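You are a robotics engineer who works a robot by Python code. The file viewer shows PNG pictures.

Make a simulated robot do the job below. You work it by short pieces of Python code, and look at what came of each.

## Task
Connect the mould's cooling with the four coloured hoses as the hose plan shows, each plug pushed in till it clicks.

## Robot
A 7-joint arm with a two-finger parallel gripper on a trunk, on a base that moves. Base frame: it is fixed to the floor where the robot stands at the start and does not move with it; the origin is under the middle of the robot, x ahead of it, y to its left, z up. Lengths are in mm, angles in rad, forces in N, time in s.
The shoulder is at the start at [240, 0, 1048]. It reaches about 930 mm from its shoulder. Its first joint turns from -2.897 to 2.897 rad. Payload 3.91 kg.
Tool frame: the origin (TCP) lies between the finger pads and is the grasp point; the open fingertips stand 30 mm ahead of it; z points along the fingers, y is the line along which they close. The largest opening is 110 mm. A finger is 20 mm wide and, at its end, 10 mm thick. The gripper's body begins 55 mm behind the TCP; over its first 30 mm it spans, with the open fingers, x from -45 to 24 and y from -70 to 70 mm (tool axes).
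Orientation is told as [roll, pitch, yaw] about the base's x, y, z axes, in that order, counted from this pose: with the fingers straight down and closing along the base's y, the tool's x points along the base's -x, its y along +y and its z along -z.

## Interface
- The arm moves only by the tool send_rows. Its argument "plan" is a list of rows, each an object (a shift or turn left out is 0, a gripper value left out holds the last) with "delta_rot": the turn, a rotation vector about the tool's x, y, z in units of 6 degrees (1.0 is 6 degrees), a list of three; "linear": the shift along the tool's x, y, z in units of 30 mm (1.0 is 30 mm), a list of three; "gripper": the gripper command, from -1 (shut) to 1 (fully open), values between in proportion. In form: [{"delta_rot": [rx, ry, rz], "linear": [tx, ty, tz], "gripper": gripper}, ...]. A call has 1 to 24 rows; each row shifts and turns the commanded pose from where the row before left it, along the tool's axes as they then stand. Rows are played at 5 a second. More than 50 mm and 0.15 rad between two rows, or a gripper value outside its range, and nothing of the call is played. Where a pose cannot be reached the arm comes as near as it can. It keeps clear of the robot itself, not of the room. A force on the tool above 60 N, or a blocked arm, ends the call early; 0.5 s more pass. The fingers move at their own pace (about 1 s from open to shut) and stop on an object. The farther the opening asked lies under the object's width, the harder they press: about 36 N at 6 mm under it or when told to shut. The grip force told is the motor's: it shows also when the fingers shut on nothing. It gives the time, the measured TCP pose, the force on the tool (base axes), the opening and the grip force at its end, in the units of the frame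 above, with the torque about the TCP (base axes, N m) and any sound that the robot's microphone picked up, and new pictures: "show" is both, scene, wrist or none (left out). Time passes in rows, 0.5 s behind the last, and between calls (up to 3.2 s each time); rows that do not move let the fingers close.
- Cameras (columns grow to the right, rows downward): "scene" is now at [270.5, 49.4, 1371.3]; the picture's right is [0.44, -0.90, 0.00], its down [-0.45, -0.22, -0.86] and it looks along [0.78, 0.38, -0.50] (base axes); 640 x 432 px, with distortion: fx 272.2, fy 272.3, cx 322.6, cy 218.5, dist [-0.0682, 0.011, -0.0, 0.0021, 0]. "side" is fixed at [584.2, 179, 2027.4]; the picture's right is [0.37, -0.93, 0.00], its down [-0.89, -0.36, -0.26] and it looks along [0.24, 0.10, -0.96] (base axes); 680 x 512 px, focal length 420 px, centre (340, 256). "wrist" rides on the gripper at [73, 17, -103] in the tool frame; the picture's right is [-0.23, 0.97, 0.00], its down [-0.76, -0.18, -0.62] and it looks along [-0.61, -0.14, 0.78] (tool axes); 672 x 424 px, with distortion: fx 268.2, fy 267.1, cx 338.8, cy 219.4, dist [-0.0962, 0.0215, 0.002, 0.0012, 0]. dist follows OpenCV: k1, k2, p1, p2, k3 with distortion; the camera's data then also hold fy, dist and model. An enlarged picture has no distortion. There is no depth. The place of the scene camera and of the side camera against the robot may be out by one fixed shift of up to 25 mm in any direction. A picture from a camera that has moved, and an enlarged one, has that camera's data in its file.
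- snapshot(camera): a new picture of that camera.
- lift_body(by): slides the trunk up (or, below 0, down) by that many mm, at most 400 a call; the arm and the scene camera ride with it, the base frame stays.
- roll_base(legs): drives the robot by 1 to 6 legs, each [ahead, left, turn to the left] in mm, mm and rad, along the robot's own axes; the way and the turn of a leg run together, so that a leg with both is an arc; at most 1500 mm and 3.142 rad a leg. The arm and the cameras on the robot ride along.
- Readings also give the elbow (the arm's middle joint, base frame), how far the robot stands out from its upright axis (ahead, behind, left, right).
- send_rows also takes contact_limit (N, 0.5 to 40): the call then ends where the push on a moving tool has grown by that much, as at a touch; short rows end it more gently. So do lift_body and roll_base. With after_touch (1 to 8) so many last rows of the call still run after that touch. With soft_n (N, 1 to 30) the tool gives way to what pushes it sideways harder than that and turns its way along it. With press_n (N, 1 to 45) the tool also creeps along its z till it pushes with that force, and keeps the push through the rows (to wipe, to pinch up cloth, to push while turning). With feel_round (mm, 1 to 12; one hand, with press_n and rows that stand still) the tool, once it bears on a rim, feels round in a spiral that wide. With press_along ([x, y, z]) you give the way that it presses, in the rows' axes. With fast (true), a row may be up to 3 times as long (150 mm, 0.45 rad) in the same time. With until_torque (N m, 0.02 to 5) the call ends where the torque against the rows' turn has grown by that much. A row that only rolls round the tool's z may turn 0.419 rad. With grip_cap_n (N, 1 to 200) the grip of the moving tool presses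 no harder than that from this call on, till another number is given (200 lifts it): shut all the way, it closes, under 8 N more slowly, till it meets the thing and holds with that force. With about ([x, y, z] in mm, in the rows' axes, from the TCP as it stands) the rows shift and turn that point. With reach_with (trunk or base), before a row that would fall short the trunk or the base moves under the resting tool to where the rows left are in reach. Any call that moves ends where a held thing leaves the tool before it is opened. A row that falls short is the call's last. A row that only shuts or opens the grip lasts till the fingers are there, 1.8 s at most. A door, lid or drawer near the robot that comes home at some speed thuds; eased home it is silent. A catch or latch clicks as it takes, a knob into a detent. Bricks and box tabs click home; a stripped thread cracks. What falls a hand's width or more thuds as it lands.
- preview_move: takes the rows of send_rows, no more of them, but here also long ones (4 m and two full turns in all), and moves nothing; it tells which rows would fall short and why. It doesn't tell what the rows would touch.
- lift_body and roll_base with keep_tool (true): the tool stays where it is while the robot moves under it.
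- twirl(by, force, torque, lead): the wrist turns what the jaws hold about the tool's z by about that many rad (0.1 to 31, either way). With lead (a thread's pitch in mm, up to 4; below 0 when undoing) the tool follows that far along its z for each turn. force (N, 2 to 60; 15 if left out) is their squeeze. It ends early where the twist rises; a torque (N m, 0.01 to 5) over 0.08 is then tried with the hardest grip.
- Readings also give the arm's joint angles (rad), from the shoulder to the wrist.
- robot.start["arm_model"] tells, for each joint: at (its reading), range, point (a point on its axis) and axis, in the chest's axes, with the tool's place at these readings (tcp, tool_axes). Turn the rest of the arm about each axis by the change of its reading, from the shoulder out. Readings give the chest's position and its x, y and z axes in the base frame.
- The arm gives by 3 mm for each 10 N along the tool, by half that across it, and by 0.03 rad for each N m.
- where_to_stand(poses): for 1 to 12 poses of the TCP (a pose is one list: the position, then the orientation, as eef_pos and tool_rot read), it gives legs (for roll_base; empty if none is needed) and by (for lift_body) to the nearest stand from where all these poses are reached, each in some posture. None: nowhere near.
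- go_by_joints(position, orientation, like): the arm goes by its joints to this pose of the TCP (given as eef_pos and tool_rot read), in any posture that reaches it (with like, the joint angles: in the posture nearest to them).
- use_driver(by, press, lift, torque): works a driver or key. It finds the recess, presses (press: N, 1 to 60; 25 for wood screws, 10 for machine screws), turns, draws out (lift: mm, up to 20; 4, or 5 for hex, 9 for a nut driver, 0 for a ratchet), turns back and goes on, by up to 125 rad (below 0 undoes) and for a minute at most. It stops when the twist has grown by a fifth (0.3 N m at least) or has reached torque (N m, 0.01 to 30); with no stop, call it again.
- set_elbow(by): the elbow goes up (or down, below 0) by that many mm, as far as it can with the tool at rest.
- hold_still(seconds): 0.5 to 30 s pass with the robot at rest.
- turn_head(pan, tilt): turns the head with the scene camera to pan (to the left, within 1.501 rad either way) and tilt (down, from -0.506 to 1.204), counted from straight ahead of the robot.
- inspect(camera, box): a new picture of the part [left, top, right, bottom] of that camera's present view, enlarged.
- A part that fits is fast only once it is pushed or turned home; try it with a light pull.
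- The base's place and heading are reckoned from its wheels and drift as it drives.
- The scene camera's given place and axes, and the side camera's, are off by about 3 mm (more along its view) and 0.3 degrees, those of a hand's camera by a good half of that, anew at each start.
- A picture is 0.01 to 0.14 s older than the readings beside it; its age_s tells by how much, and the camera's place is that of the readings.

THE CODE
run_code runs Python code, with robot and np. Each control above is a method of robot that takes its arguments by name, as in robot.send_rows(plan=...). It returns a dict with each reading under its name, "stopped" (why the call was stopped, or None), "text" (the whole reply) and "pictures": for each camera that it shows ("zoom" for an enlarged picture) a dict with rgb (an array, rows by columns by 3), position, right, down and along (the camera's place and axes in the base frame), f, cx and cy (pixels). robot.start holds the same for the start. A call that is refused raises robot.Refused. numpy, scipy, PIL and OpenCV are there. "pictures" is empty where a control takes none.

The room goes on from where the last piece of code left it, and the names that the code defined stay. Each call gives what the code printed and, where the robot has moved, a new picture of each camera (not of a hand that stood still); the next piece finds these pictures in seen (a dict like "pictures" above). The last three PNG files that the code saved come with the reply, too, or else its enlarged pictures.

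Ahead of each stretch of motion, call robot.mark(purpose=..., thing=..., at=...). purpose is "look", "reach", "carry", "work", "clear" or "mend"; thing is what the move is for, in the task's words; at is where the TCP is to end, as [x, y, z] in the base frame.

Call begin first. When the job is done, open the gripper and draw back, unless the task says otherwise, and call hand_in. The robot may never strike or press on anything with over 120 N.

Request:
begin()

```text
The code runs in /workdir/runs/start0.
t: 0.0
eef_pos: [521.7, 56.7, 1236.6]
tool_rot: [0.001, 0.0, -0.002]
ft_force: [0.2, 0.8, -0.5]
torque: [-0.01, -0.01, -0.03]
width: 109.9
grip_force: 0.1
joint angles: [1.042, 2.143, -0.768, 1.857, -0.703, 2.011, -1.869]
elbow: [406.6, -237.6, 1263.2]
trunk travel left (down, up): [-563.0, 120.0]
robot x, y, heading: [3.3, 3.0, -0.003]
stands out: [567.0, 340.0, 340.0, 340.0]
chest position: [139.2, 1.1, 1048.2]
chest axes: [[1.0, 0.0, 0.0], [0.0, 1.0, 0.0], [0.0, 0.0, 1.0]]
head pan, tilt: [0.457, 0.527]
at 0 s; pictures: scene, wrist, side
```

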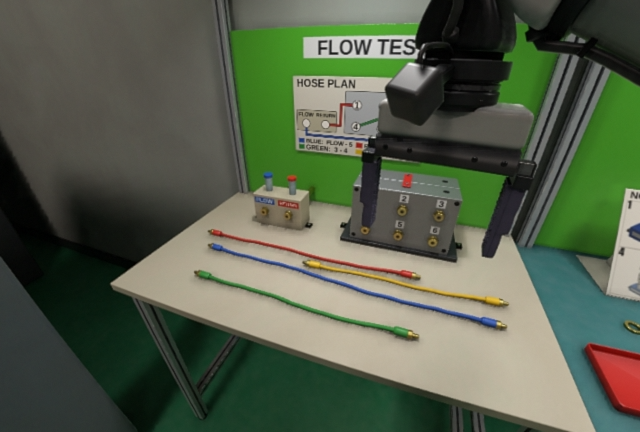

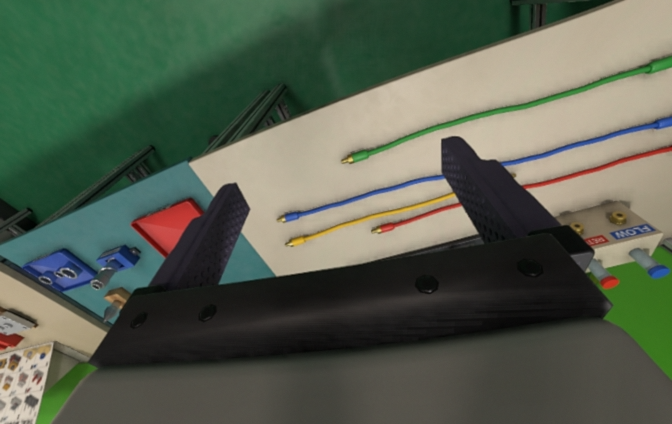

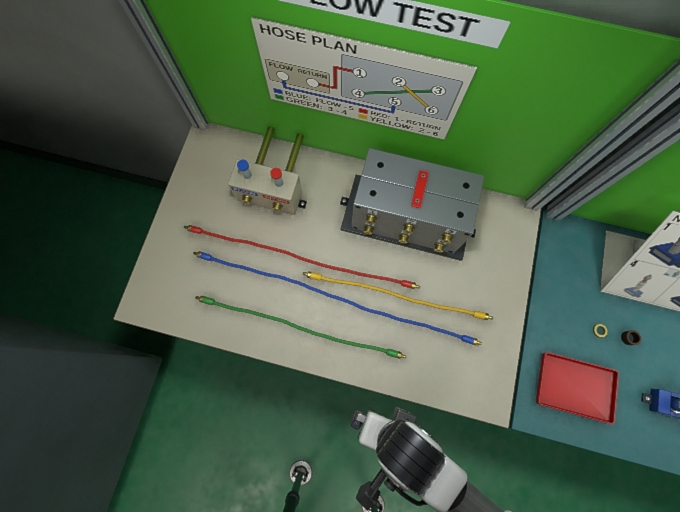

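```python
import json
from PIL import Image
print({k:(v if k not in('pictures',) else list(v)) for k,v in robot.start.items()})
for c,p in robot.start['pictures'].items():
    print(c,{k:v for k,v in p.items() if k!='rgb'})
r=robot.inspect(camera='side',box=[240,10,490,150]); Image.fromarray(r['pictures']['zoom']['rgb']).save('a.png')
print(r['text'])
r=robot.inspect(camera='side',box=[330,135,500,275]); Image.fromarray(r['pictures']['zoom']['rgb']).save('b.png')
r=robot.inspect(camera='scene',box=[330,160,480,270]); Image.fromarray(r['pictures']['zoom']['rgb']).save('c.png')
print({k:v for k,v in r['pictures']['zoom'].items() if k!='rgb'}, r['pictures']['zoom']['rgb'].shape)
```

```text
{'stopped': None, 'text': 't: 0.0\neef_pos: [521.7, 56.7, 1236.6]\ntool_rot: [0.001, 0.0, -0.002]\nft_force: [0.2, 0.8, -0.5]\ntorque: [-0.01, -0.01, -0.03]\nwidth: 109.9\ngrip_force: 0.1\njoint angles: [1.042, 2.143, -0.768, 1.857, -0.703, 2.011, -1.869]\nelbow: [406.6, -237.6, 1263.2]\ntrunk travel left (down, up): [-563.0, 120.0]\nrobot x, y, heading: [3.3, 3.0, -0.003]\nstands out: [567.0, 340.0, 340.0, 340.0]\nchest position: [139.2, 1.1, 1048.2]\nchest axes: [[1.0, 0.0, 0.0], [0.0, 1.0, 0.0], [0.0, 0.0, 1.0]]\nhead pan, tilt: [0.457, 0.527]', 't': 0.0, 'eef_pos': [521.7, 56.7, 1236.6], 'tool_rot': [0.001, 0.0, -0.002], 'ft_force': [0.2, 0.8, -0.5], 'torque': [-0.01, -0.01, -0.03], 'width': 109.9, 'grip_force': 0.1, 'joint angles': [1.042, 2.143, -0.768, 1.857, -0.703, 2.011, -1.869], 'elbow': [406.6, -237.6, 1263.2], 'trunk travel left (down, up)': [-563.0, 120.0], 'robot x, y, heading': [3.3, 3.0, -0.003], 'stands out': [567.0, 340.0, 340.0, 340.0], 'chest position': [139.2, 1.1, 1048.2], 'chest axes': [[1.0, 0.0, 0.0], [0.0, 1.0, 0.0], [0.0, 0.0, 1.0]], 'head pan, tilt': [0.457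, 0.527], 'pictures': ['scene', 'wrist', 'side'], 'arm_model': {'at': [1.04179, 2.14361, -0.76812, 1.85738, -0.70337, 2.00992, -1.86925], 'range': [[-2.86234, 2.86234], [-1.15192, 2.16421], [-2.56563, 2.56563], [0.03491, 2.56563], [-2.86234, 2.86234], [-2.00713, 2.00713], [-3.00197, 3.00197]], 'point': [[100.0, 0.0, 100.0], [100.0, 0.0, 0.0], [145.8, -78.4, 58.5], [266.9, -237.0, 216.4], [316.0, -155.1, 289.9], [381.3, 56.4, 394.4], [381.5, 56.5, 324.4]], 'axis': [[0.0, 0.0, -1.0], [-0.8633, -0.5047, 0.0], [0.4241, -0.7256, 0.5419], [-0.8109, -0.0379, 0.5839], [0.2668, 0.8642, 0.4267], [-0.9553, 0.2957, -0.0015], [0.0019, 0.0011, -1.0]], 'slides': [False, False, False, False, False, False, False], 'tcp': [381.7, 56.7, 189.4], 'tool_axes': [[-1.0, 0.0017, -0.0019], [0.0017, 1.0, 0.0012], [0.0019, 0.0011, -1.0]]}}
scene {'position': array([ 270.5,   49.4, 1371.3]), 'right': array([ 0.4409, -0.8975,  0.    ]), 'down': array([-0.4514, -0.2217, -0.8643]), 'along': array([ 0.7758,  0.3811, -0.5029]), 'f': 272.2, 'cx': 322.6, 'cy': 218.5, 'fy': 272.3, 'dist': array([-0.0682,  0.011 , -0.    ,  0.0021,  0.    ]), 'model': 'radial', 'age_s': 0.1}
wrist {'position': array([ 450.4,   73. , 1340.7]), 'right': array([2.296e-01, 9.732e-01, 8.000e-04]), 'down': array([ 0.7599, -0.1797,  0.6247]), 'along': array([ 0.6081, -0.1429, -0.7809]), 'f': 268.2, 'cx': 338.8, 'cy': 219.4, 'fy': 267.1, 'dist': array([-0.0962,  0.0215,  0.002 ,  0.0012,  0.    ]), 'model': 'radial', 'age_s': 0.102}
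side {'position': array([ 584.2,  179. , 2027.4]), 'right': array([ 0.3744, -0.9273,  0.    ]), 'down': array([-0.8944, -0.3611, -0.2639]), 'along': array([ 0.2447,  0.0988, -0.9646]), 'f': 420.2, 'cx': 340.0, 'cy': 256.0, 'age_s': 0.087}
2.72 times; it has an f, cx and cy of its own
{'position': array([ 270.5,   49.4, 1371.3]), 'right': array([ 0.4409, -0.8975,  0.    ]), 'down': array([-0.4514, -0.2217, -0.8643]), 'along': array([ 0.7758,  0.3811, -0.5029]), 'f': 1053.5, 'cx': -5.7, 'cy': 231.4, 'age_s': 0.1} (435, 640, 3)
at 0 s; pictures: a.png, b.png, c.png
```

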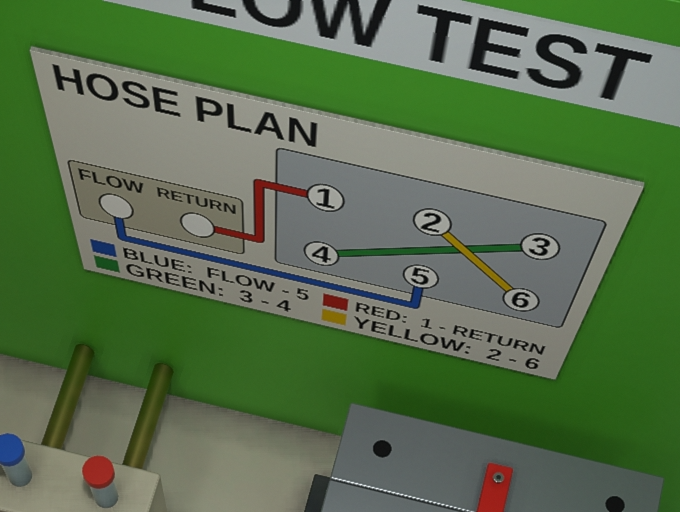

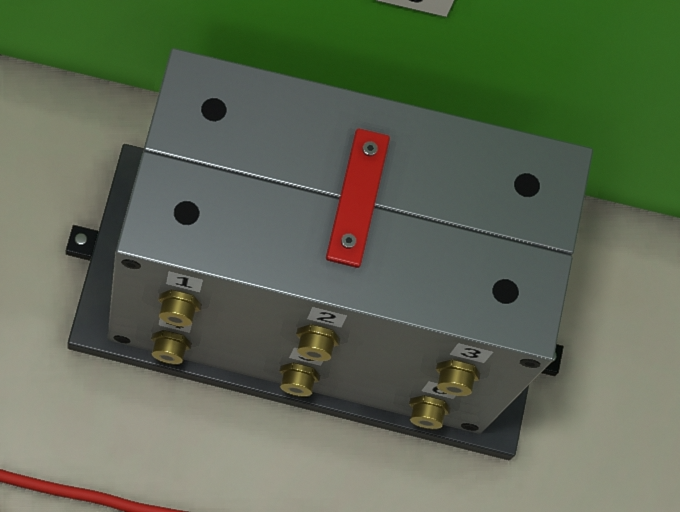

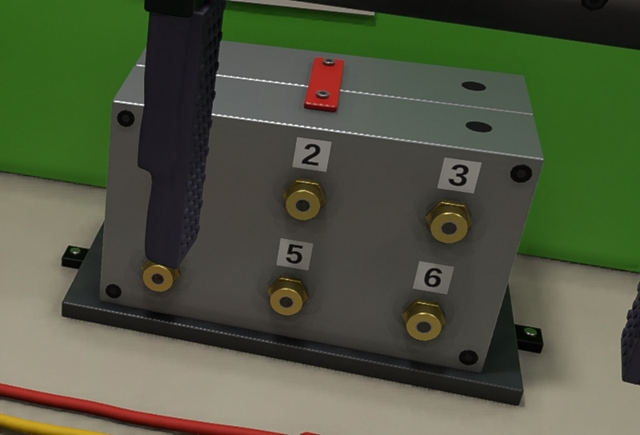

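```python
Z={}
def zoom(cam,box,name):
    r=robot.inspect(camera=cam,box=box); p=r['pictures']['zoom']; Z[name]=p
    Image.fromarray(p['rgb']).save(name+'.png'); 
    print(name,p['rgb'].shape,p['f'],p['cx'],p['cy'])
    return p
zoom('scene',[235,160,335,240],'sc_man')
zoom('side',[215,135,325,220],'sd_man')
zoom('scene',[380,255,520,350],'sc_pr')
```

```text
sc_man (435, 640, 3) 1464.4 525.3 318.3
sd_man (512, 680, 3) 2531.3 761.6 728.8
sc_pr (435, 640, 3) 1170.2 -247.5 -157.3
at 0 s; pictures: sc_man.png, sd_man.png, sc_pr.png
```

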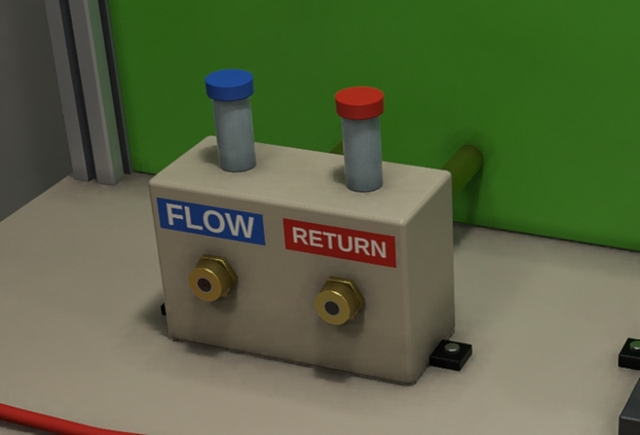

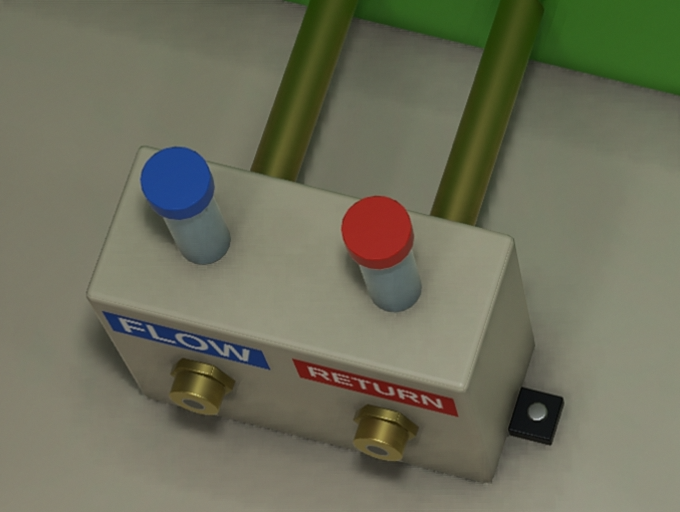

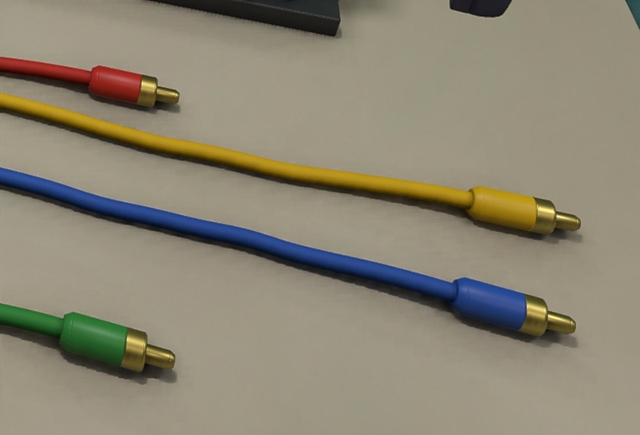

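```python
zoom('side',[375,270,505,368],'sd_pr')
zoom('side',[170,210,330,315],'sd_pl')
zoom('scene',[185,220,335,295],'sc_pl')
```

```text
sd_pr (512, 680, 3) 2195.5 -182.4 -73.1
sd_pl (512, 680, 3) 1786.0 722.5 228.4
sc_pl (435, 640, 3) 1133.0 588.3 51.3
at 0 s; pictures: sd_pr.png, sd_pl.png, sc_pl.png
```

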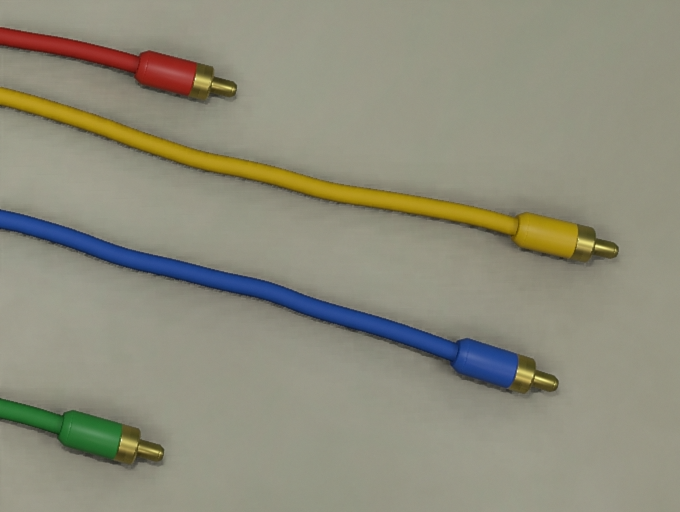

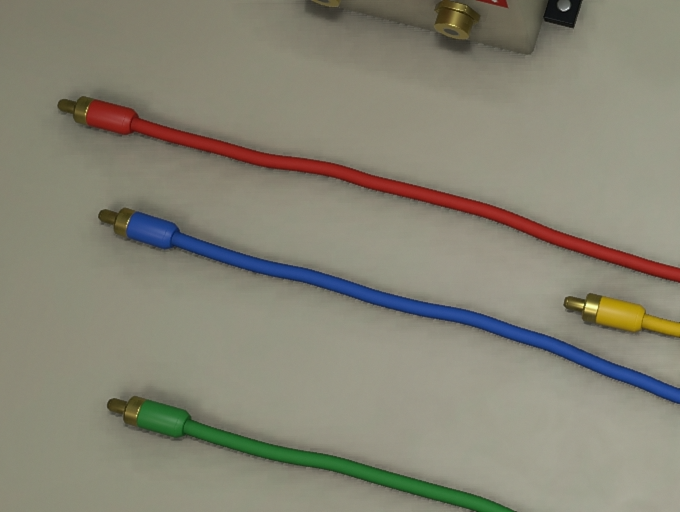

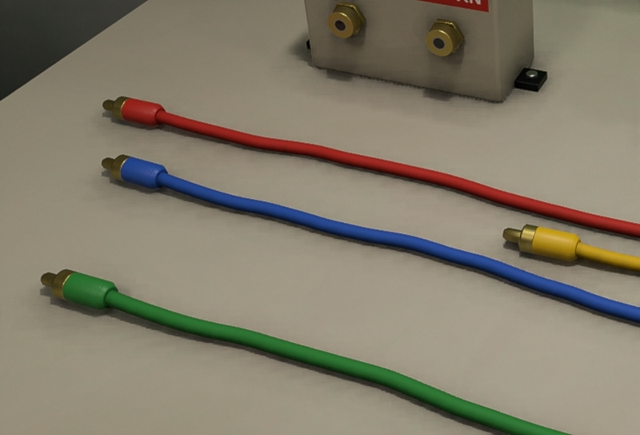

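```python
import cv2
from scipy.spatial.transform import Rotation as Rot
np.set_printoptions(precision=2,suppress=True,linewidth=160)
def ray(p,uv):
    fy=p.get('fy',p['f'])
    if p.get('dist') is not None:
        K=np.array([[p['f'],0,p['cx']],[0,fy,p['cy']],[0,0,1.]])
        xy=cv2.undistortPointsIter(np.array([[uv]],float),K,np.array(p['dist'],float),None,None,(3,100,1e-9))[0,0]
    else: xy=((uv[0]-p['cx'])/p['f'],(uv[1]-p['cy'])/fy)
    d=np.array(p['along'])+xy[0]*np.array(p['right'])+xy[1]*np.array(p['down'])
    return np.array(p['position'],float),d/np.linalg.norm(d)
def proj(p,X):
    v=np.asarray(X,float)-p['position']; x=v@p['right']/(v@p['along']); y=v@p['down']/(v@p['along'])
    if p.get('dist') is not None:
        k1,k2,p1,p2,k3=p['dist']; r2=x*x+y*y; s=1+k1*r2+k2*r2*r2+k3*r2**3
        x,y=x*s+2*p1*x*y+p2*(r2+2*x*x), y*s+p1*(r2+2*y*y)+2*p2*x*y
    return np.array([p['f']*x+p['cx'],p.get('fy',p['f'])*y+p['cy']])
def tri(*obs):
    A=np.zeros((3,3));b=np.zeros(3);R=[ray(p,uv) for p,uv in obs]
    for o,d in R:
        M=np.eye(3)-np.outer(d,d);A+=M;b+=M@o
    X=np.linalg.solve(A,b)
    return X,np.array([np.linalg.norm(np.cross(X-o,d)) for o,d in R])
def onz(p,uv,z):
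    o,d=ray(p,uv); return o+d*(z-o[2])/d[2]
zoom('side',[330,135,500,275],'sd_m'); zoom('scene',[330,160,480,270],'sc_m')
pts={'2':('sd_m',(314,354),'sc_m',(302,206)),'3':('sd_m',(454,390),'sc_m',(448,228)),'4':('sd_m',(167,358),'sc_m',(157,279)),'5':('sd_m',(297,391),'sc_m',(286,302)),'6':('sd_m',(426,423),'sc_m',(423,327)),
'F':('sd_man',(194,404),'sc_man',(205,285)),'R':('sd_man',(377,450),'sc_man',(332,308)),
'rR':('sd_pr',(237,89),'sc_pr',(179,97)),'yR':('sd_pr',(618,251),'sc_pr',(580,224)),'bR':('sd_pr',(558,384),'sc_pr',(575,326)),'gR':('sd_pr',(164,455),'sc_pr',(175,360)),
'rRb':('sd_pr',(138,65),'sc_pr',(91,79)),'yRb':('sd_pr',(516,227),'sc_pr',(470,200)),'bRb':('sd_pr',(455,352),'sc_pr',(454,293)),'gRb':('sd_pr',(61,425),'sc_pr',(63,328)),
'rL':('sd_pl',(58,104),'sc_pl',(103,104)),'bL':('sd_pl',(98,215),'sc_pl',(101,162)),'gL':('sd_pl',(108,404),'sc_pl',(41,278)),'yL':('sd_pl',(564,302),'sc_pl',(503,234)),
'rLb':('sd_pl',(135,123),'sc_pl',(161,116)),'bLb':('sd_pl',(177,238),'sc_pl',(164,179)),'gLb':('sd_pl',(188,426),'sc_pl',(114,298)),'yLb':('sd_pl',(644,321),'sc_pl',(579,249)),
'mFL':('sd_m',(118,252),'sc_m',(113,102)),'mFR':('sd_m',(553,358),'sc_m',(543,158)),'mBR':('sd_m',(592,149),'sc_m',(524,76))}
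P0={}
for k,(a,u,b,v) in pts.items():
    X,e=tri((Z[a],u),(Z[b],v));P0[k]=X;print(k,X,e)
zoom('wrist',[265,135,415,255],'w_pr')
zoom('wrist',[545,180,672,290],'w_man')
```

```text
sd_m (512, 680, 3) 1536.9 65.7 442.5
sc_m (435, 640, 3) 1053.5 -5.7 231.4
2 [ 969.25  145.35 1003.14] [1.07 1.07]
3 [ 980.32   46.53 1004.13] [0.59 0.59]
4 [956.07 244.57 919.74] [1.58 1.58]
5 [967.82 144.93 920.37] [0.9 0.9]
6 [980.52  46.86 919.67] [0.76 0.76]
F [913.75 596.61 919.7 ] [3.04 3.04]
R [924.58 507.49 919.71] [2.75 2.75]
rR [878.56  54.56 870.12] [0.96 0.96]
yR [ 871.58 -158.64  869.88] [0.18 0.18]
bR [ 793.74 -149.05  870.97] [0.13 0.13]
gR [683.78  27.3  873.74] [0.93 0.93]
rRb [871.28 107.64 869.82] [1.5 1.5]
yRb [ 863.39 -105.02  870.74] [0.21 0.21]
bRb [789.4  -95.18 870.83] [0.5 0.5]
gRb [678.4   80.53 872.82] [1.65 1.65]
rL [791.6  750.16 869.7 ] [3.34 3.34]
bL [731.21 688.27 870.33] [3.22 3.22]
gL [619.09 623.39 870.17] [3.12 3.12]
yL [792.57 374.09 869.73] [2.44 2.44]
rLb [799.09 694.87 869.66] [3.48 3.48]
bLb [737.08 631.91 869.05] [3.61 3.61]
gLb [626.32 567.84 869.27] [4.14 4.14]
yLb [800.28 319.51 870.91] [2.57 2.57]
mFL [ 968.31  294.29 1056.78] [1.46 1.46]
mFR [1005.45   -0.45 1057.45] [0.41 0.41]
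mBR [1161.63   18.98 1056.72] [0.97 0.97]
w_pr (422, 672, 3) 924.6 332.0 298.0
w_man (422, 672, 3) 921.0 -673.8 155.3
at 0 s; pictures: sc_m.png, w_pr.png, w_man.png
```

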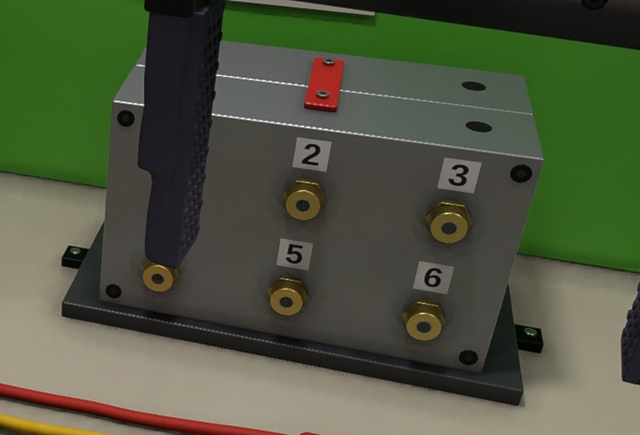

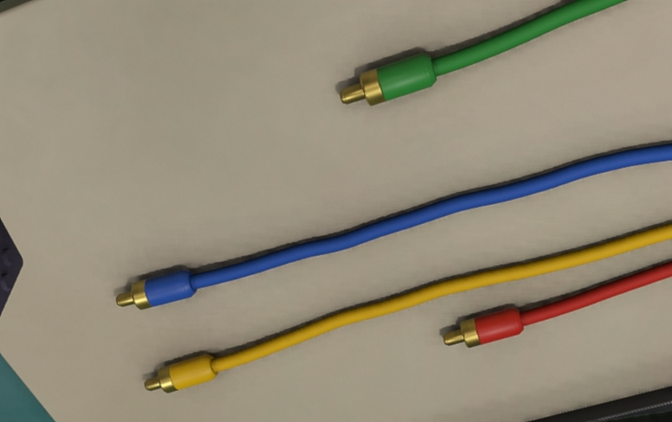

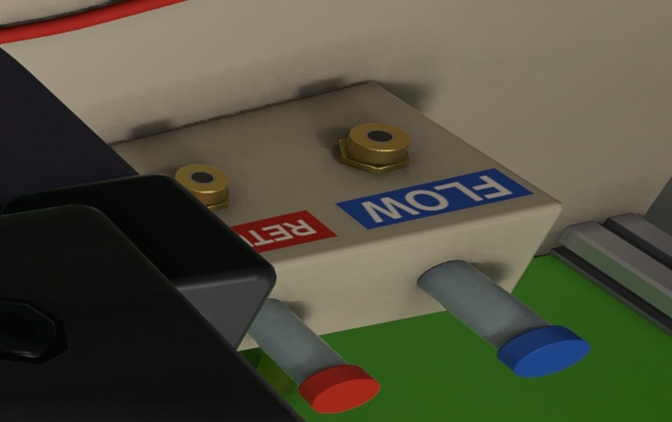

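```python
W0={'gR':('w_pr',(340,98)),'bR':('w_pr',(116,301)),'yR':('w_pr',(144,386)),'rR':('w_pr',(443,341)),
'gRb':('w_pr',(436,67)),'bRb':('w_pr',(194,281)),'yRb':('w_pr',(215,364)),'rRb':('w_pr',(522,318)),'F':('w_man',(379,136)),'R':('w_man',(202,177))}
for k,(a,u) in W0.items():
    o,d=ray(Z[a],u); v=P0[k]-o; print(k,'miss',v-d*(v@d), 'on same z',onz(Z[a],u,P0[k][2])-P0[k])
from scipy.optimize import least_squares
def adj(p,dp,dr):
    q=dict(p);R=Rot.from_rotvec(dr).as_matrix()
    q['position']=np.array(p['position'])+dp
    for k in('right','down','along'): q[k]=R@np.array(p[k])
    return q
keys=list(pts)
def res(x):
    sh=x[:3];c={'sd':(sh+x[3:6],x[6:9]),'sc':(sh+x[9:12],x[12:15]),'w_':(x[15:18],x[18:21])}
    r=[sh/15,x[3:6]/2.5,x[6:9]/0.004,x[9:12]/2.5,x[12:15]/0.004,x[15:18]/1.5,x[18:21]/0.0025]
    X=x[21:].reshape(-1,3)
    for i,k in enumerate(keys):
        a,u,b,v=pts[k];obs=[(a,u),(b,v)]+([W0[k]] if k in W0 else [])
        for n,uv in obs: r.append((proj(adj(Z[n],*c[n[:2]]),X[i])-uv)/1.0)
    zs=np.array([X[i,2] for i,k in enumerate(keys) if k[0] in 'rgby']);r.append((zs-zs.mean())/0.7)
    return np.concatenate(r)
x0=np.r_[np.zeros(21),np.concatenate([P0[k] for k in keys])]
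s=least_squares(res,x0,x_scale='jac');print(s.cost);x=s.x
print('shift',x[:3],'side',x[3:6],np.degrees(x[6:9]),'scene',x[9:12],np.degrees(x[12:15]),'wrist',x[15:18],np.degrees(x[18:21]))
cov=np.linalg.inv(s.jac.T@s.jac);sd=np.sqrt(np.diag(cov));print(sd[:3])
P1={k:x[21+3*i:24+3*i] for i,k in enumerate(keys)}
for i,k in enumerate(keys):print(k,P1[k],sd[21+3*i:24+3*i])
xb=x.copy()
```

```text
gR miss [5.12 3.26 2.15] on same z [-6.17 -3.03  0.  ]
bR miss [5.63 2.82 2.68] on same z [-7.54 -1.55  0.  ]
yR miss [5.15 3.3  2.89] on same z [-7.68 -1.87  0.  ]
rR miss [4.6  3.29 3.95] on same z [-8.13 -3.11  0.  ]
gRb miss [5.08 1.78 2.43] on same z [-6.23 -1.81  0.  ]
bRb miss [5.01 1.75 2.91] on same z [-7.07 -0.7   0.  ]
yRb miss [5.36 1.48 4.05] on same z [-8.84  0.05  0.  ]
rRb miss [4.82 1.69 4.34] on same z [-8.62 -1.99  0.  ]
F miss [4.12 0.59 5.16] on same z [-9.68 -6.93  0.  ]
R miss [3.91 1.   5.33] on same z [-9.79 -6.41  0.  ]
14.398864369719552
shift [-7.33  0.16 -1.27] side [ 1.77  0.62 -1.05] [-0.19 -0.21 -0.01] scene [-1.97 -0.62  1.01] [-0.16  0.    0.01] wrist [ 0.07 -0.    0.01] [-0.02 -0.08  0.  ]
[3.06 2.84 3.46]
2 [968.77 143.79 998.18] [3.55 2.09 3.02]
3 [980.13  44.17 999.3 ] [3.61 2.08 3.  ]
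4 [955.83 243.6  913.34] [3.61 2.28 3.53]
5 [967.98 143.14 913.98] [3.66 2.11 3.51]
6 [981.03  44.16 913.34] [3.73 2.1  3.5 ]
F [911.78 597.57 913.58] [3.41 3.65 3.37]
R [923.15 508.14 913.27] [3.42 3.21 3.35]
rR [878.83  51.52 862.29] [3.12 1.99 3.44]
yR [ 871.98 -164.08  862.29] [3.14 2.5  3.43]
bR [ 793.78 -154.64  862.35] [2.78 2.43 3.42]
gR [683.53  23.68 862.76] [2.29 1.91 3.42]
rRb [871.13 105.58 862.16] [3.08 1.98 3.44]
yRb [ 863.96 -109.62  862.29] [3.08 2.31 3.44]
bRb [789.46 -99.85 862.19] [2.74 2.24 3.42]
gRb [677.68  78.16 862.45] [2.26 1.87 3.41]
rL [788.83 751.66 862.47] [3.02 4.39 3.46]
bL [728.34 689.82 862.59] [2.74 4.04 3.44]
gL [615.48 624.55 862.54] [2.36 3.7  3.41]
yL [790.98 374.06 862.29] [2.78 2.6  3.44]
rLb [796.5  696.25 862.45] [3.   4.1  3.45]
bLb [734.05 632.79 862.3 ] [2.71 3.75 3.44]
gLb [622.77 568.47 862.29] [2.33 3.42 3.41]
yLb [799.34 319.34 862.52] [2.8  2.41 3.44]
mFL [ 966.92  293.81 1052.54] [3.52 2.38 2.8 ]
mFR [1005.     -2.99 1053.62] [3.69 2.14 2.76]
mBR [1161.76   16.62 1053.34] [4.71 2.27 3.03]
at 0 s; pictures: none, as the robot has not moved
```

```python
CS={'sd':(xb[:3]+xb[3:6],xb[6:9]),'sc':(xb[:3]+xb[9:12],xb[12:15])}
side=adj(robot.start['pictures']['side'],*CS['sd']); scene=adj(robot.start['pictures']['scene'],*CS['sc'])
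for uv in [(114,319),(510,427),(541,210),(195,127),(680,472)]: print('table',uv,onz(side,uv,853))
print('cab',[onz(side,(160,355),z) for z in (0,500,900,1200)])
print('pole',[onz(side,(300,470),z) for z in (0,500,900,1200)])
print('pole2',[onz(side,(372,505),z) for z in (0,500,900,1200)])
zoom('side',[240,380,520,512],'a'); zoom('side',[0,280,320,512],'b'); zoom('scene',[0,200,330,432],'c')
```

```text
table (114, 319) [477.29 808.79 853.  ]
table (510, 427) [ 618.14 -287.65  853.  ]
table (541, 210) [1238.46 -207.78  853.  ]
table (195, 127) [1100.27  878.11  853.  ]
table (680, 472) [ 676.73 -718.5   853.  ]
cab [array([337.29, 982.09,   0.  ]), array([396.88, 784.  , 500.  ]), array([444.55, 625.53, 900.  ]), array([ 480.3 ,  506.67, 1200.  ])]
pole [array([132.33, 178.89,   0.  ]), array([242.52, 179.11, 500.  ]), array([330.68, 179.29, 900.  ]), array([ 396.79,  179.42, 1200.  ])]
pole2 [array([ 122.26, -162.51,   -0.  ]), array([234.94, -77.99, 500.  ]), array([325.08, -10.38, 900.  ]), array([ 392.69,   40.32, 1200.  ])]
a (512, 680, 3) 1020.6 242.9 -109.7
b (512, 680, 3) 893.0 722.5 -32.0
c (435, 640, 3) 456.2 611.3 34.0
at 0 s; pictures: a.png, b.png, c.png
```

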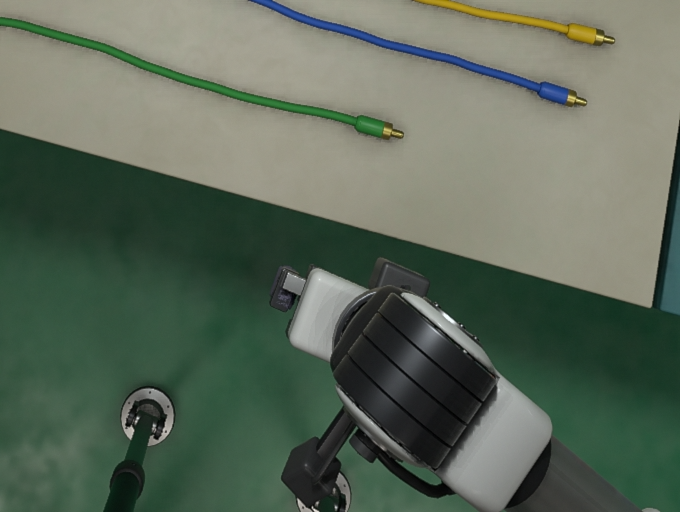

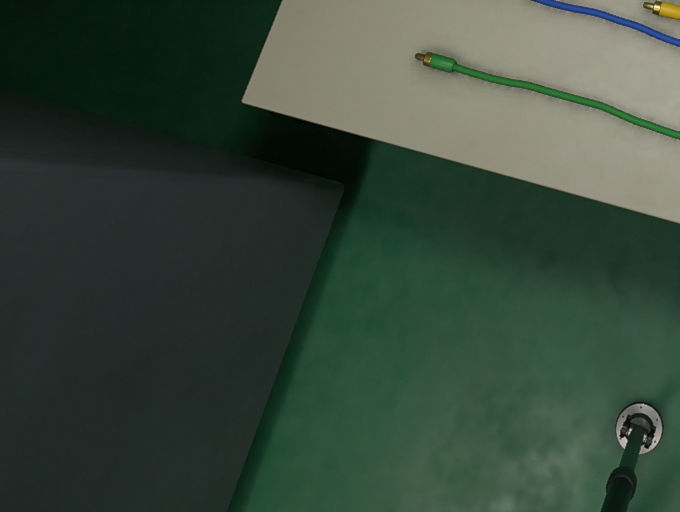

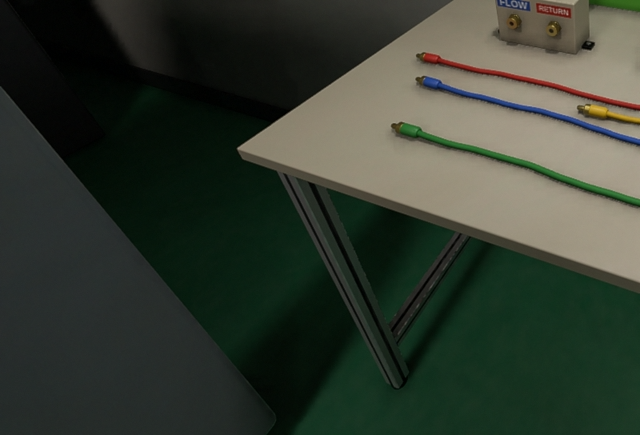

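```python
AM=robot.start['arm_model']
R0=np.diag([-1.,1,-1])
def Rof(rpy): return Rot.from_euler('xyz',rpy).as_matrix()@R0
def rpy(R): return Rot.from_matrix(R@R0.T).as_euler('xyz')
q0=np.array(AM['at']);lim=np.array(AM['range']);AP=np.array(AM['point']);AX=np.array(AM['axis']);AX/=np.linalg.norm(AX,axis=1)[:,None]
TA=np.array(AM['tool_axes']).T
def fk(q):
    R=np.eye(3);t=np.zeros(3);pts_=[];axs=[]
    for i in range(7):
        pts_.append(R@AP[i]+t);axs.append(R@AX[i])
        Ri=Rot.from_rotvec(AX[i]*(q[i]-q0[i])).as_matrix()
        t=R@(AP[i]-Ri@AP[i])+t;R=R@Ri
    return R@np.array(AM['tcp'])+t,R@TA,np.array(pts_),np.array(axs)
def ik(p,R,q,it=200):
    q=np.array(q,float);mid=lim.mean(1);half=(lim[:,1]-lim[:,0])/2
    for _ in range(it):
        P,Rr,pp,ax=fk(q);e=np.r_[(p-P)/300,Rot.from_matrix(R@Rr.T).as_rotvec()]
        J=np.vstack([np.cross(ax,P-pp).T/300,ax.T]);Ji=J.T@np.linalg.inv(J@J.T+1e-3*np.eye(6))
        dq=Ji@e+(np.eye(7)-Ji@J)@(-0.05*((q-mid)/half)**5)
        q=np.clip(q+dq*min(1,0.2/max(1e-9,abs(dq).max())),lim[:,0],lim[:,1])
    P,Rr,pp,ax=fk(q);return q,np.linalg.norm(P-p),pp
UP=np.array([0,0,1.])
def Rgrip(yaw,th):
    a=np.array([np.cos(yaw),np.sin(yaw),0]);z=np.sin(th)*a-np.cos(th)*UP;x=-np.cos(th)*a-np.sin(th)*UP
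    return np.c_[x,np.cross(z,x),z]
TH=np.radians(27);YAW=0.1257
U=np.array([np.cos(YAW),np.sin(YAW),0]);V=np.array([-np.sin(YAW),np.cos(YAW),0])
poses={}
for k in ['bR','yR','yL','gL','gR','rL','rR','bL']:
    a=P1[k]-P1[k+'b'];R=Rgrip(np.arctan2(a[1],a[0]),TH);G=P1[k+'b']+a/np.linalg.norm(a)*15;poses[k]=(G-22*R[:,2],R)
P1['1']=P1['4']+[0,0,85]
for k in ['5','6','2','4','3','R','1','F']:
    R=Rgrip(YAW,TH);poses[k]=(P1[k]-26*U-22*R[:,2],R)
for (bx,by,h) in [(100,220,0.0),(100,220,0.126)]:
    Rb=Rot.from_euler('z',h).as_matrix();ch=np.array([bx,by,0])+Rb@np.array([136,0,1048.])
    print(bx,by,h);q=q0
    for k in ['bR','5','yR','6','2','gL','4','gR','3','rL','R','1','bL','F']:
        p,R=poses[k];q,e,pp=ik(Rb.T@(p-ch),Rb.T@R,q,80);print(k,q,round(e,1),Rb@pp[3]+ch)
print(robot.where_to_stand(poses=[list(poses[k][0])+list(rpy(poses[k][1])) for k in ['bR','5','yR','6','gL','gR','3','rL','R','1','bL','F']]))
zoom('scene',[340,0,600,270],'a')
```

```text
100 220 0.0
bR [ 1.37  1.78 -1.69  1.8  -1.84  1.57 -1.21] 0.0 [ 440.93 -119.29 1116.78]
5 [ 1.06  1.68 -1.49  1.74 -1.71  1.24 -2.54] 0.0 [ 541.12  -75.11 1089.07]
yR [ 1.19  1.74 -1.7   1.52 -1.86  1.53 -1.37] 0.0 [ 499.36  -98.05 1102.89]
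6 [ 1.15  1.65 -1.47  1.59 -1.64  1.22 -2.81] 0.0 [ 514.23  -93.31 1078.37]
2 [ 1.03  1.73 -1.33  1.67 -1.63  1.39 -2.59] 0.0 [ 547.33  -65.89 1114.78]
gL [ 0.37  1.56 -1.52  2.18 -1.6   1.15 -3.  ] 0.0 [ 684.62  123.5  1045.25]
4 [ 0.9   1.69 -1.49  1.82 -1.78  1.3  -2.3 ] 0.0 [ 584.32  -39.18 1092.9 ]
gR [ 1.34  1.88 -1.64  2.37 -1.7   1.68 -0.66] 0.0 [ 448.07 -107.39 1153.4 ]
3 [ 1.12  1.71 -1.32  1.51 -1.58  1.37 -2.84] 0.0 [ 521.71  -84.81 1106.81]
rL [-0.04  1.45 -1.37  1.32 -1.56  1.29 -3.  ] 0.2 [ 692.48  270.3  1012.71]
R [ 0.3   1.73 -1.54  1.66 -1.86  1.43 -1.88] 0.0 [ 685.7   147.26 1105.2 ]
1 [ 0.88  1.76 -1.33  1.75 -1.67  1.43 -2.36] 0.0 [ 586.05  -30.35 1123.2 ]
bL [ 0.18  1.49 -1.46  1.73 -1.57  1.23 -3.  ] 0.1 [ 695.52  189.   1022.69]
F [ 0.07  1.74 -1.58  1.48 -1.86  1.45 -1.83] 0.0 [ 692.58  231.36 1107.8 ]
100 220 0.126
bR [ 1.51  1.75 -1.69  1.74 -1.86  1.55 -1.29] 0.0 [ 432.75  -92.87 1109.65]
5 [ 1.23  1.67 -1.48  1.71 -1.69  1.23 -2.61] 0.0 [ 527.86  -53.46 1086.02]
yR [ 1.33  1.72 -1.7   1.46 -1.87  1.51 -1.45] 0.0 [ 494.15  -70.84 1098.31]
6 [ 1.3   1.63 -1.46  1.53 -1.63  1.22 -2.89] 0.0 [ 506.47  -67.29 1074.4 ]
2 [ 1.19  1.72 -1.32  1.64 -1.61  1.38 -2.66] 0.0 [ 535.11  -44.32 1111.57]
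gL [ 0.58  1.55 -1.51  2.23 -1.59  1.16 -3.  ] 0.0 [ 672.62  122.22 1041.74]
4 [ 1.09  1.68 -1.48  1.82 -1.77  1.28 -2.36] 0.0 [ 567.94  -23.03 1090.74]
gR [ 1.54  1.86 -1.64  2.34 -1.73  1.66 -0.75] 0.0 [ 422.61  -86.19 1149.18]
3 [ 1.26  1.7  -1.32  1.46 -1.57  1.38 -2.92] 0.0 [ 514.8   -58.73 1103.77]
rL [ 0.16  1.44 -1.37  1.4  -1.56  1.3  -3.  ] 0.2 [ 693.07  270.82 1008.36]
R [ 0.51  1.72 -1.53  1.71 -1.86  1.42 -1.9 ] 0.0 [ 677.34  150.06 1104.03]
1 [ 1.06  1.75 -1.33  1.74 -1.66  1.42 -2.42] 0.0 [ 570.83  -14.19 1120.21]
bL [ 0.39  1.47 -1.45  1.79 -1.57  1.24 -3.  ] 0.1 [ 689.68  190.51 1017.33]
F [ 0.27  1.74 -1.57  1.55 -1.86  1.45 -1.83] 0.0 [ 690.46  231.92 1107.72]
{'stopped': None, 'text': 'legs: [[150.0, 225.0, 0.0]]\nby: 0.0', 'legs': [[150.0, 225.0, 0.0]], 'by': 0.0, 'pictures': {}}
a (435, 640, 3) 402.4 100.6 353.9
at 0 s; pictures: scene, wrist, side, a.png
```

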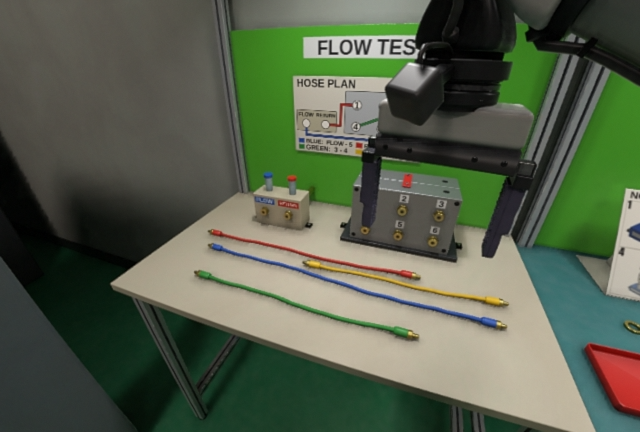

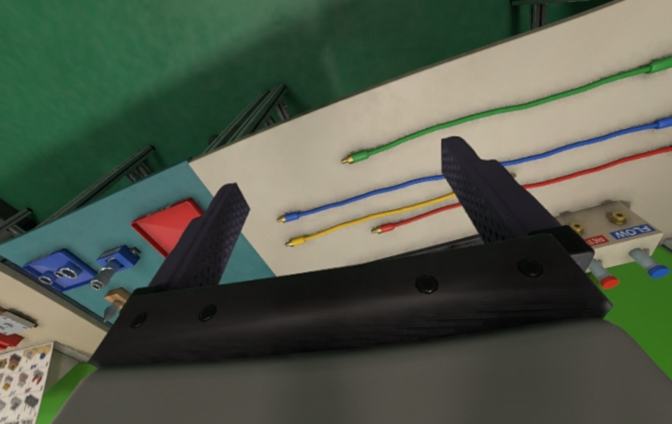

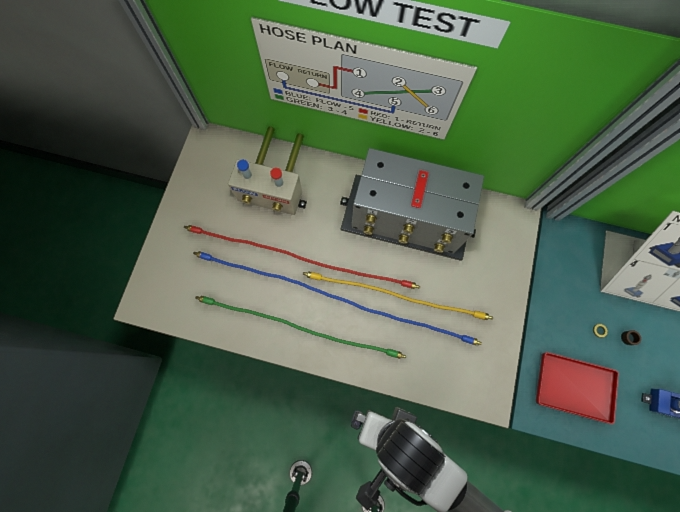

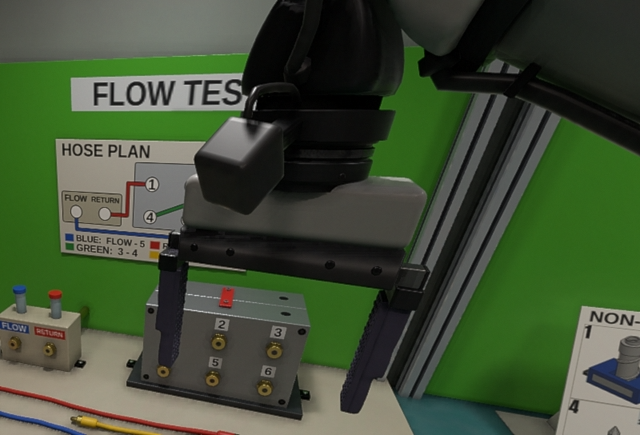

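```python
TH=np.radians(21);ZG=25.0
def pose_at(G,yaw,th=None):
    R=Rgrip(yaw,TH if th is None else th);return np.asarray(G,float)-ZG*R[:,2],R
def row(p0,Ra,p1,Rb,g=None):
    d={'linear':[float(v) for v in Ra.T@(p1-p0)/30],'delta_rot':[float(v) for v in np.degrees(Rot.from_matrix(Ra.T@Rb).as_rotvec())/6]}
    if g is not None:d['gripper']=float(g)
    return d
def plugpose(k,dz=0):
    a=P1[k]-P1[k+'b'];return pose_at(P1[k+'b']+a/np.linalg.norm(a)*15+dz*UP,np.arctan2(a[1],a[0]))
def portpose(k,back=0): return pose_at(P1[k]-(26+back)*U,YAW)
last=robot.start
def cur(): return np.array(last['eef_pos'],float),Rof(last['tool_rot'])
def prev(seq,off=np.zeros(3)):
    p,R=cur();rows=[]
    for P,Rr in seq:
        rows.append(row(p,R,P-off,Rr));p,R=P-off,Rr
    return robot.preview_move(plan=rows)['text']
for off in ([110,225,0],[110,225,100]):
    off=np.array(off,float);print(off)
    print(prev([plugpose('bR',80),plugpose('bR'),portpose('5',50),portpose('5'),plugpose('yR',80),plugpose('yR'),portpose('6',50),portpose('6'),portpose('2')],off))
    print(prev([portpose('2'),plugpose('gL',80),plugpose('gL'),portpose('4',50),portpose('4'),plugpose('gR'),portpose('3')],off))
    print(prev([portpose('3'),plugpose('rL',80),plugpose('rL'),portpose('R',50),portpose('R'),portpose('1'),plugpose('bL'),portpose('F')],off))
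    print(prev([portpose('6'),plugpose('yL',80),plugpose('yL'),pose_at(P1['5']-140*U-50*V-50*UP,YAW+np.pi/2),portpose('2')],off))
print([onz(side,(403,409),z) for z in (1295,1320,1350)])
```

```text
[110. 225.   0.]
every row is in reach
every row is in reach
would fall short: row 2, 3, 4, 7, 8 (row 2: joint 7 at its end (1 is at the shoulder); short by 241.0 mm and 0.576 rad; another posture of the arm reaches the last pose; with reach_with the robot looks for a place from which the rows are in reach)
would fall short: row 2, 3, 4, 5 (row 2: joint 7 at its end (1 is at the shoulder); short by 263.0 mm and 1.326 rad; another posture of the arm reaches the last pose; with reach_with the robot looks for a place from which the rows are in reach)
[110. 225. 100.]
every row is in reach
every row is in reach
would fall short: row 2, 3, 4, 7, 8 (row 2: joint 7 at its end (1 is at the shoulder); short by 249.0 mm and 0.576 rad; another posture of the arm reaches the last pose; with reach_with the robot looks for a place from which the rows are in reach)
would fall short: row 2, 3, 4, 5 (row 2: joint 7 at its end (1 is at the shoulder); short by 265.0 mm and 1.326 rad; another posture of the arm reaches the last pose; with reach_with the robot looks for a place from which the rows are in reach)
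[array([ 564.2 ,   59.09, 1295.  ]), array([ 564.7 ,   63.23, 1320.  ]), array([ 565.29,   68.18, 1350.  ])]
at 0 s; pictures: scene, wrist, side
```

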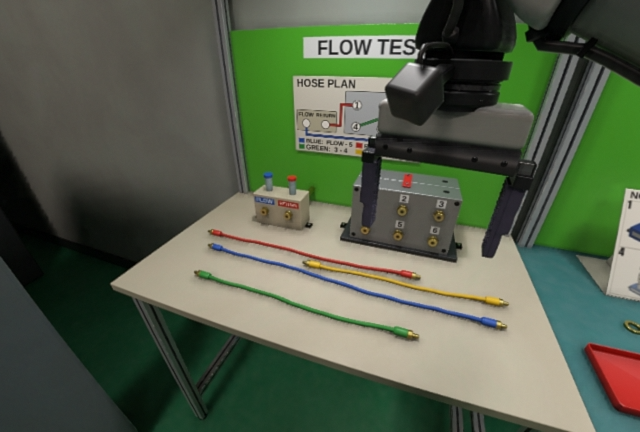

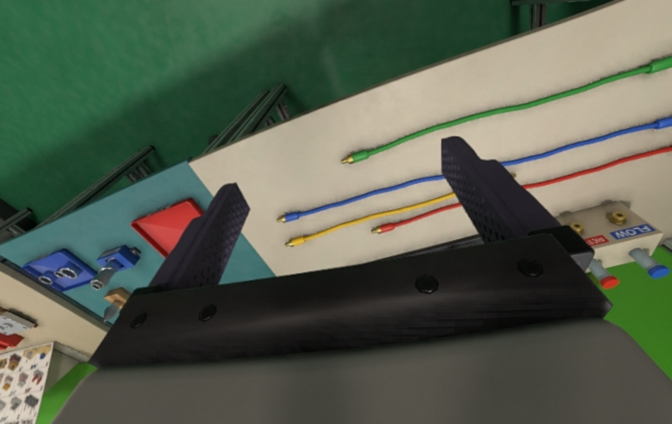

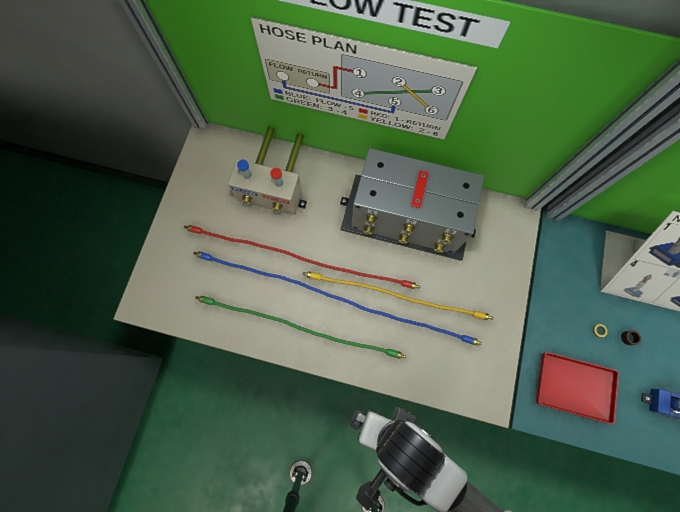

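```python
robot.mark(purpose='reach',thing='blue hose, right plug',at=[float(v) for v in plugpose('bR')[0]])
last=robot.roll_base(legs=[[110,225,0]])
print(last['text'])
```

```text
t: 2.5
eef_pos: [630.5, 280.6, 1236.5]
tool_rot: [0.001, 0.0, -0.001]
ft_force: [-1.0, -0.9, 0.3]
torque: [-0.01, -0.02, 0.02]
width: 109.9
grip_force: 0.0
joint angles: [1.042, 2.143, -0.768, 1.857, -0.703, 2.011, -1.869]
elbow: [518.5, -10.7, 1261.4]
trunk travel left (down, up): [-563.0, 120.0]
robot x, y, heading: [109.2, 222.4, -0.002]
stands out: [567.0, 340.0, 340.0, 340.0]
chest position: [249.2, 223.5, 1046.7]
chest axes: [[1.0, 0.0026, 0.0003], [-0.0026, 1.0, 0.0006], [-0.0003, -0.0006, 1.0]]
head pan, tilt: [0.457, 0.527]
at 2 s; pictures: scene, wrist, side
```

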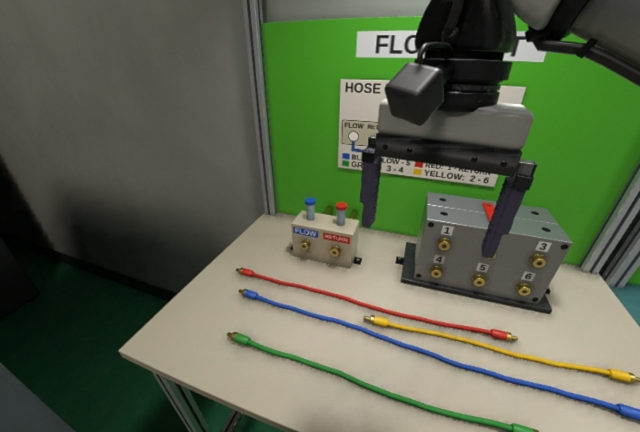

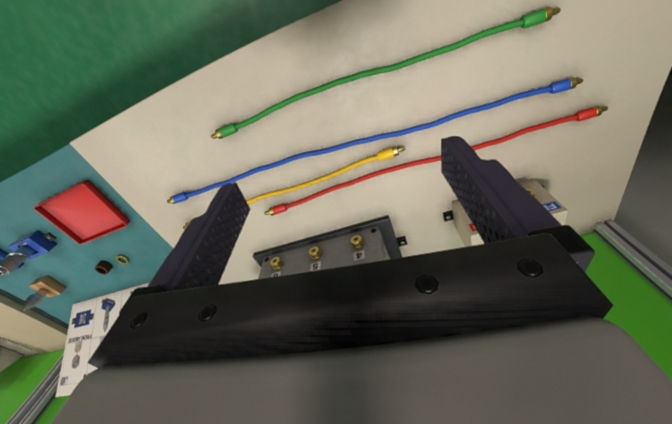

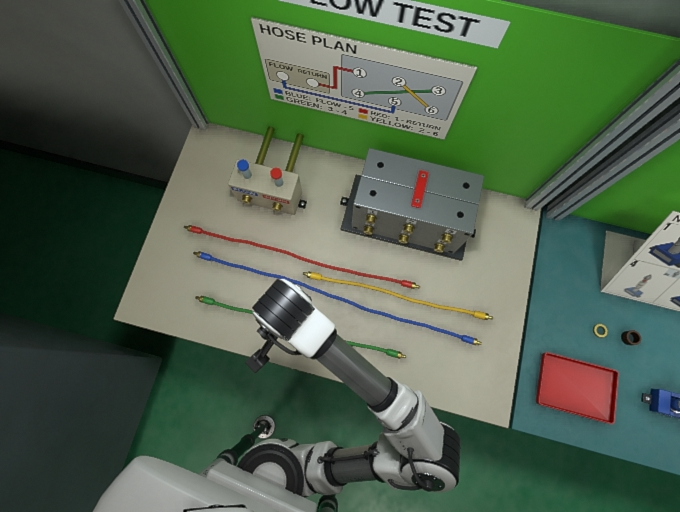

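```python
zoom('wrist',[250,195,410,290],'w1_m'); zoom('wrist',[155,115,305,225],'w1_r'); zoom('wrist',[505,0,625,130],'w1_l')
for k in ['4','5','6']: print(k,proj(Z['w1_m'],P1[k]))
for k in ['bR','gR','rR','bRb','gRb','rRb']: print(k,proj(Z['w1_r'],P1[k]))
for k in ['bL','gL','rL','bLb','gLb','rLb']: print(k,proj(Z['w1_l'],P1[k]))
```

```text
w1_m (422, 672, 3) 1109.8 373.8 113.5
w1_r (422, 672, 3) 963.4 748.8 402.2
w1_l (422, 672, 3) 735.4 -341.8 681.3
4 [444.59 199.27]
5 [267.52 246.72]
6 [105.85 289.94]
bR [105.99 336.97]
gR [277.74  97.17]
rR [481.61 384.22]
bRb [182.97 313.66]
gRb [371.39  61.27]
rRb [559.07 358.55]
bL [390.69 265.08]
gL [330.1   46.08]
rL [465.53 348.26]
bLb [278.9  300.55]
gLb [203.79  97.37]
rLb [360.75 382.13]
at 2 s; pictures: w1_m.png, w1_r.png, w1_l.png
```

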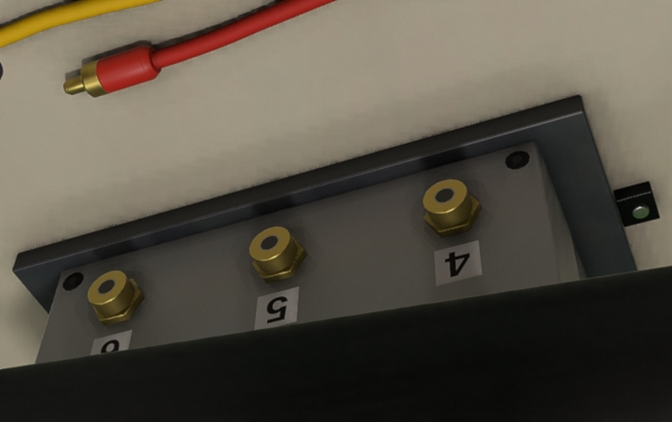

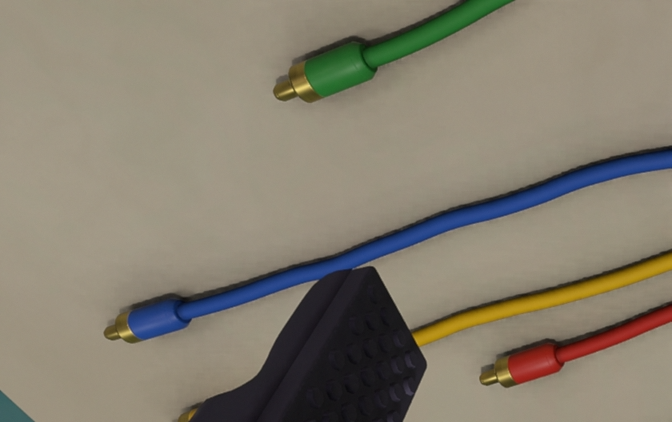

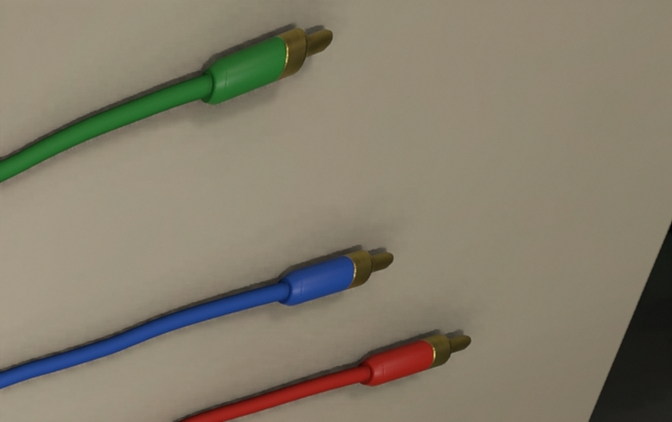

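```python
zoom('scene',[405,190,580,315],'s1_m'); zoom('scene',[280,190,380,275],'s1_man'); zoom('scene',[220,255,400,355],'s1_l')
```

```text
s1_m (435, 640, 3) 892.7 -263.6 98.6
s1_man (435, 640, 3) 1387.8 282.2 145.4
s1_l (435, 640, 3) 943.3 366.5 -89.2
at 2 s; pictures: s1_m.png, s1_man.png, s1_l.png
```

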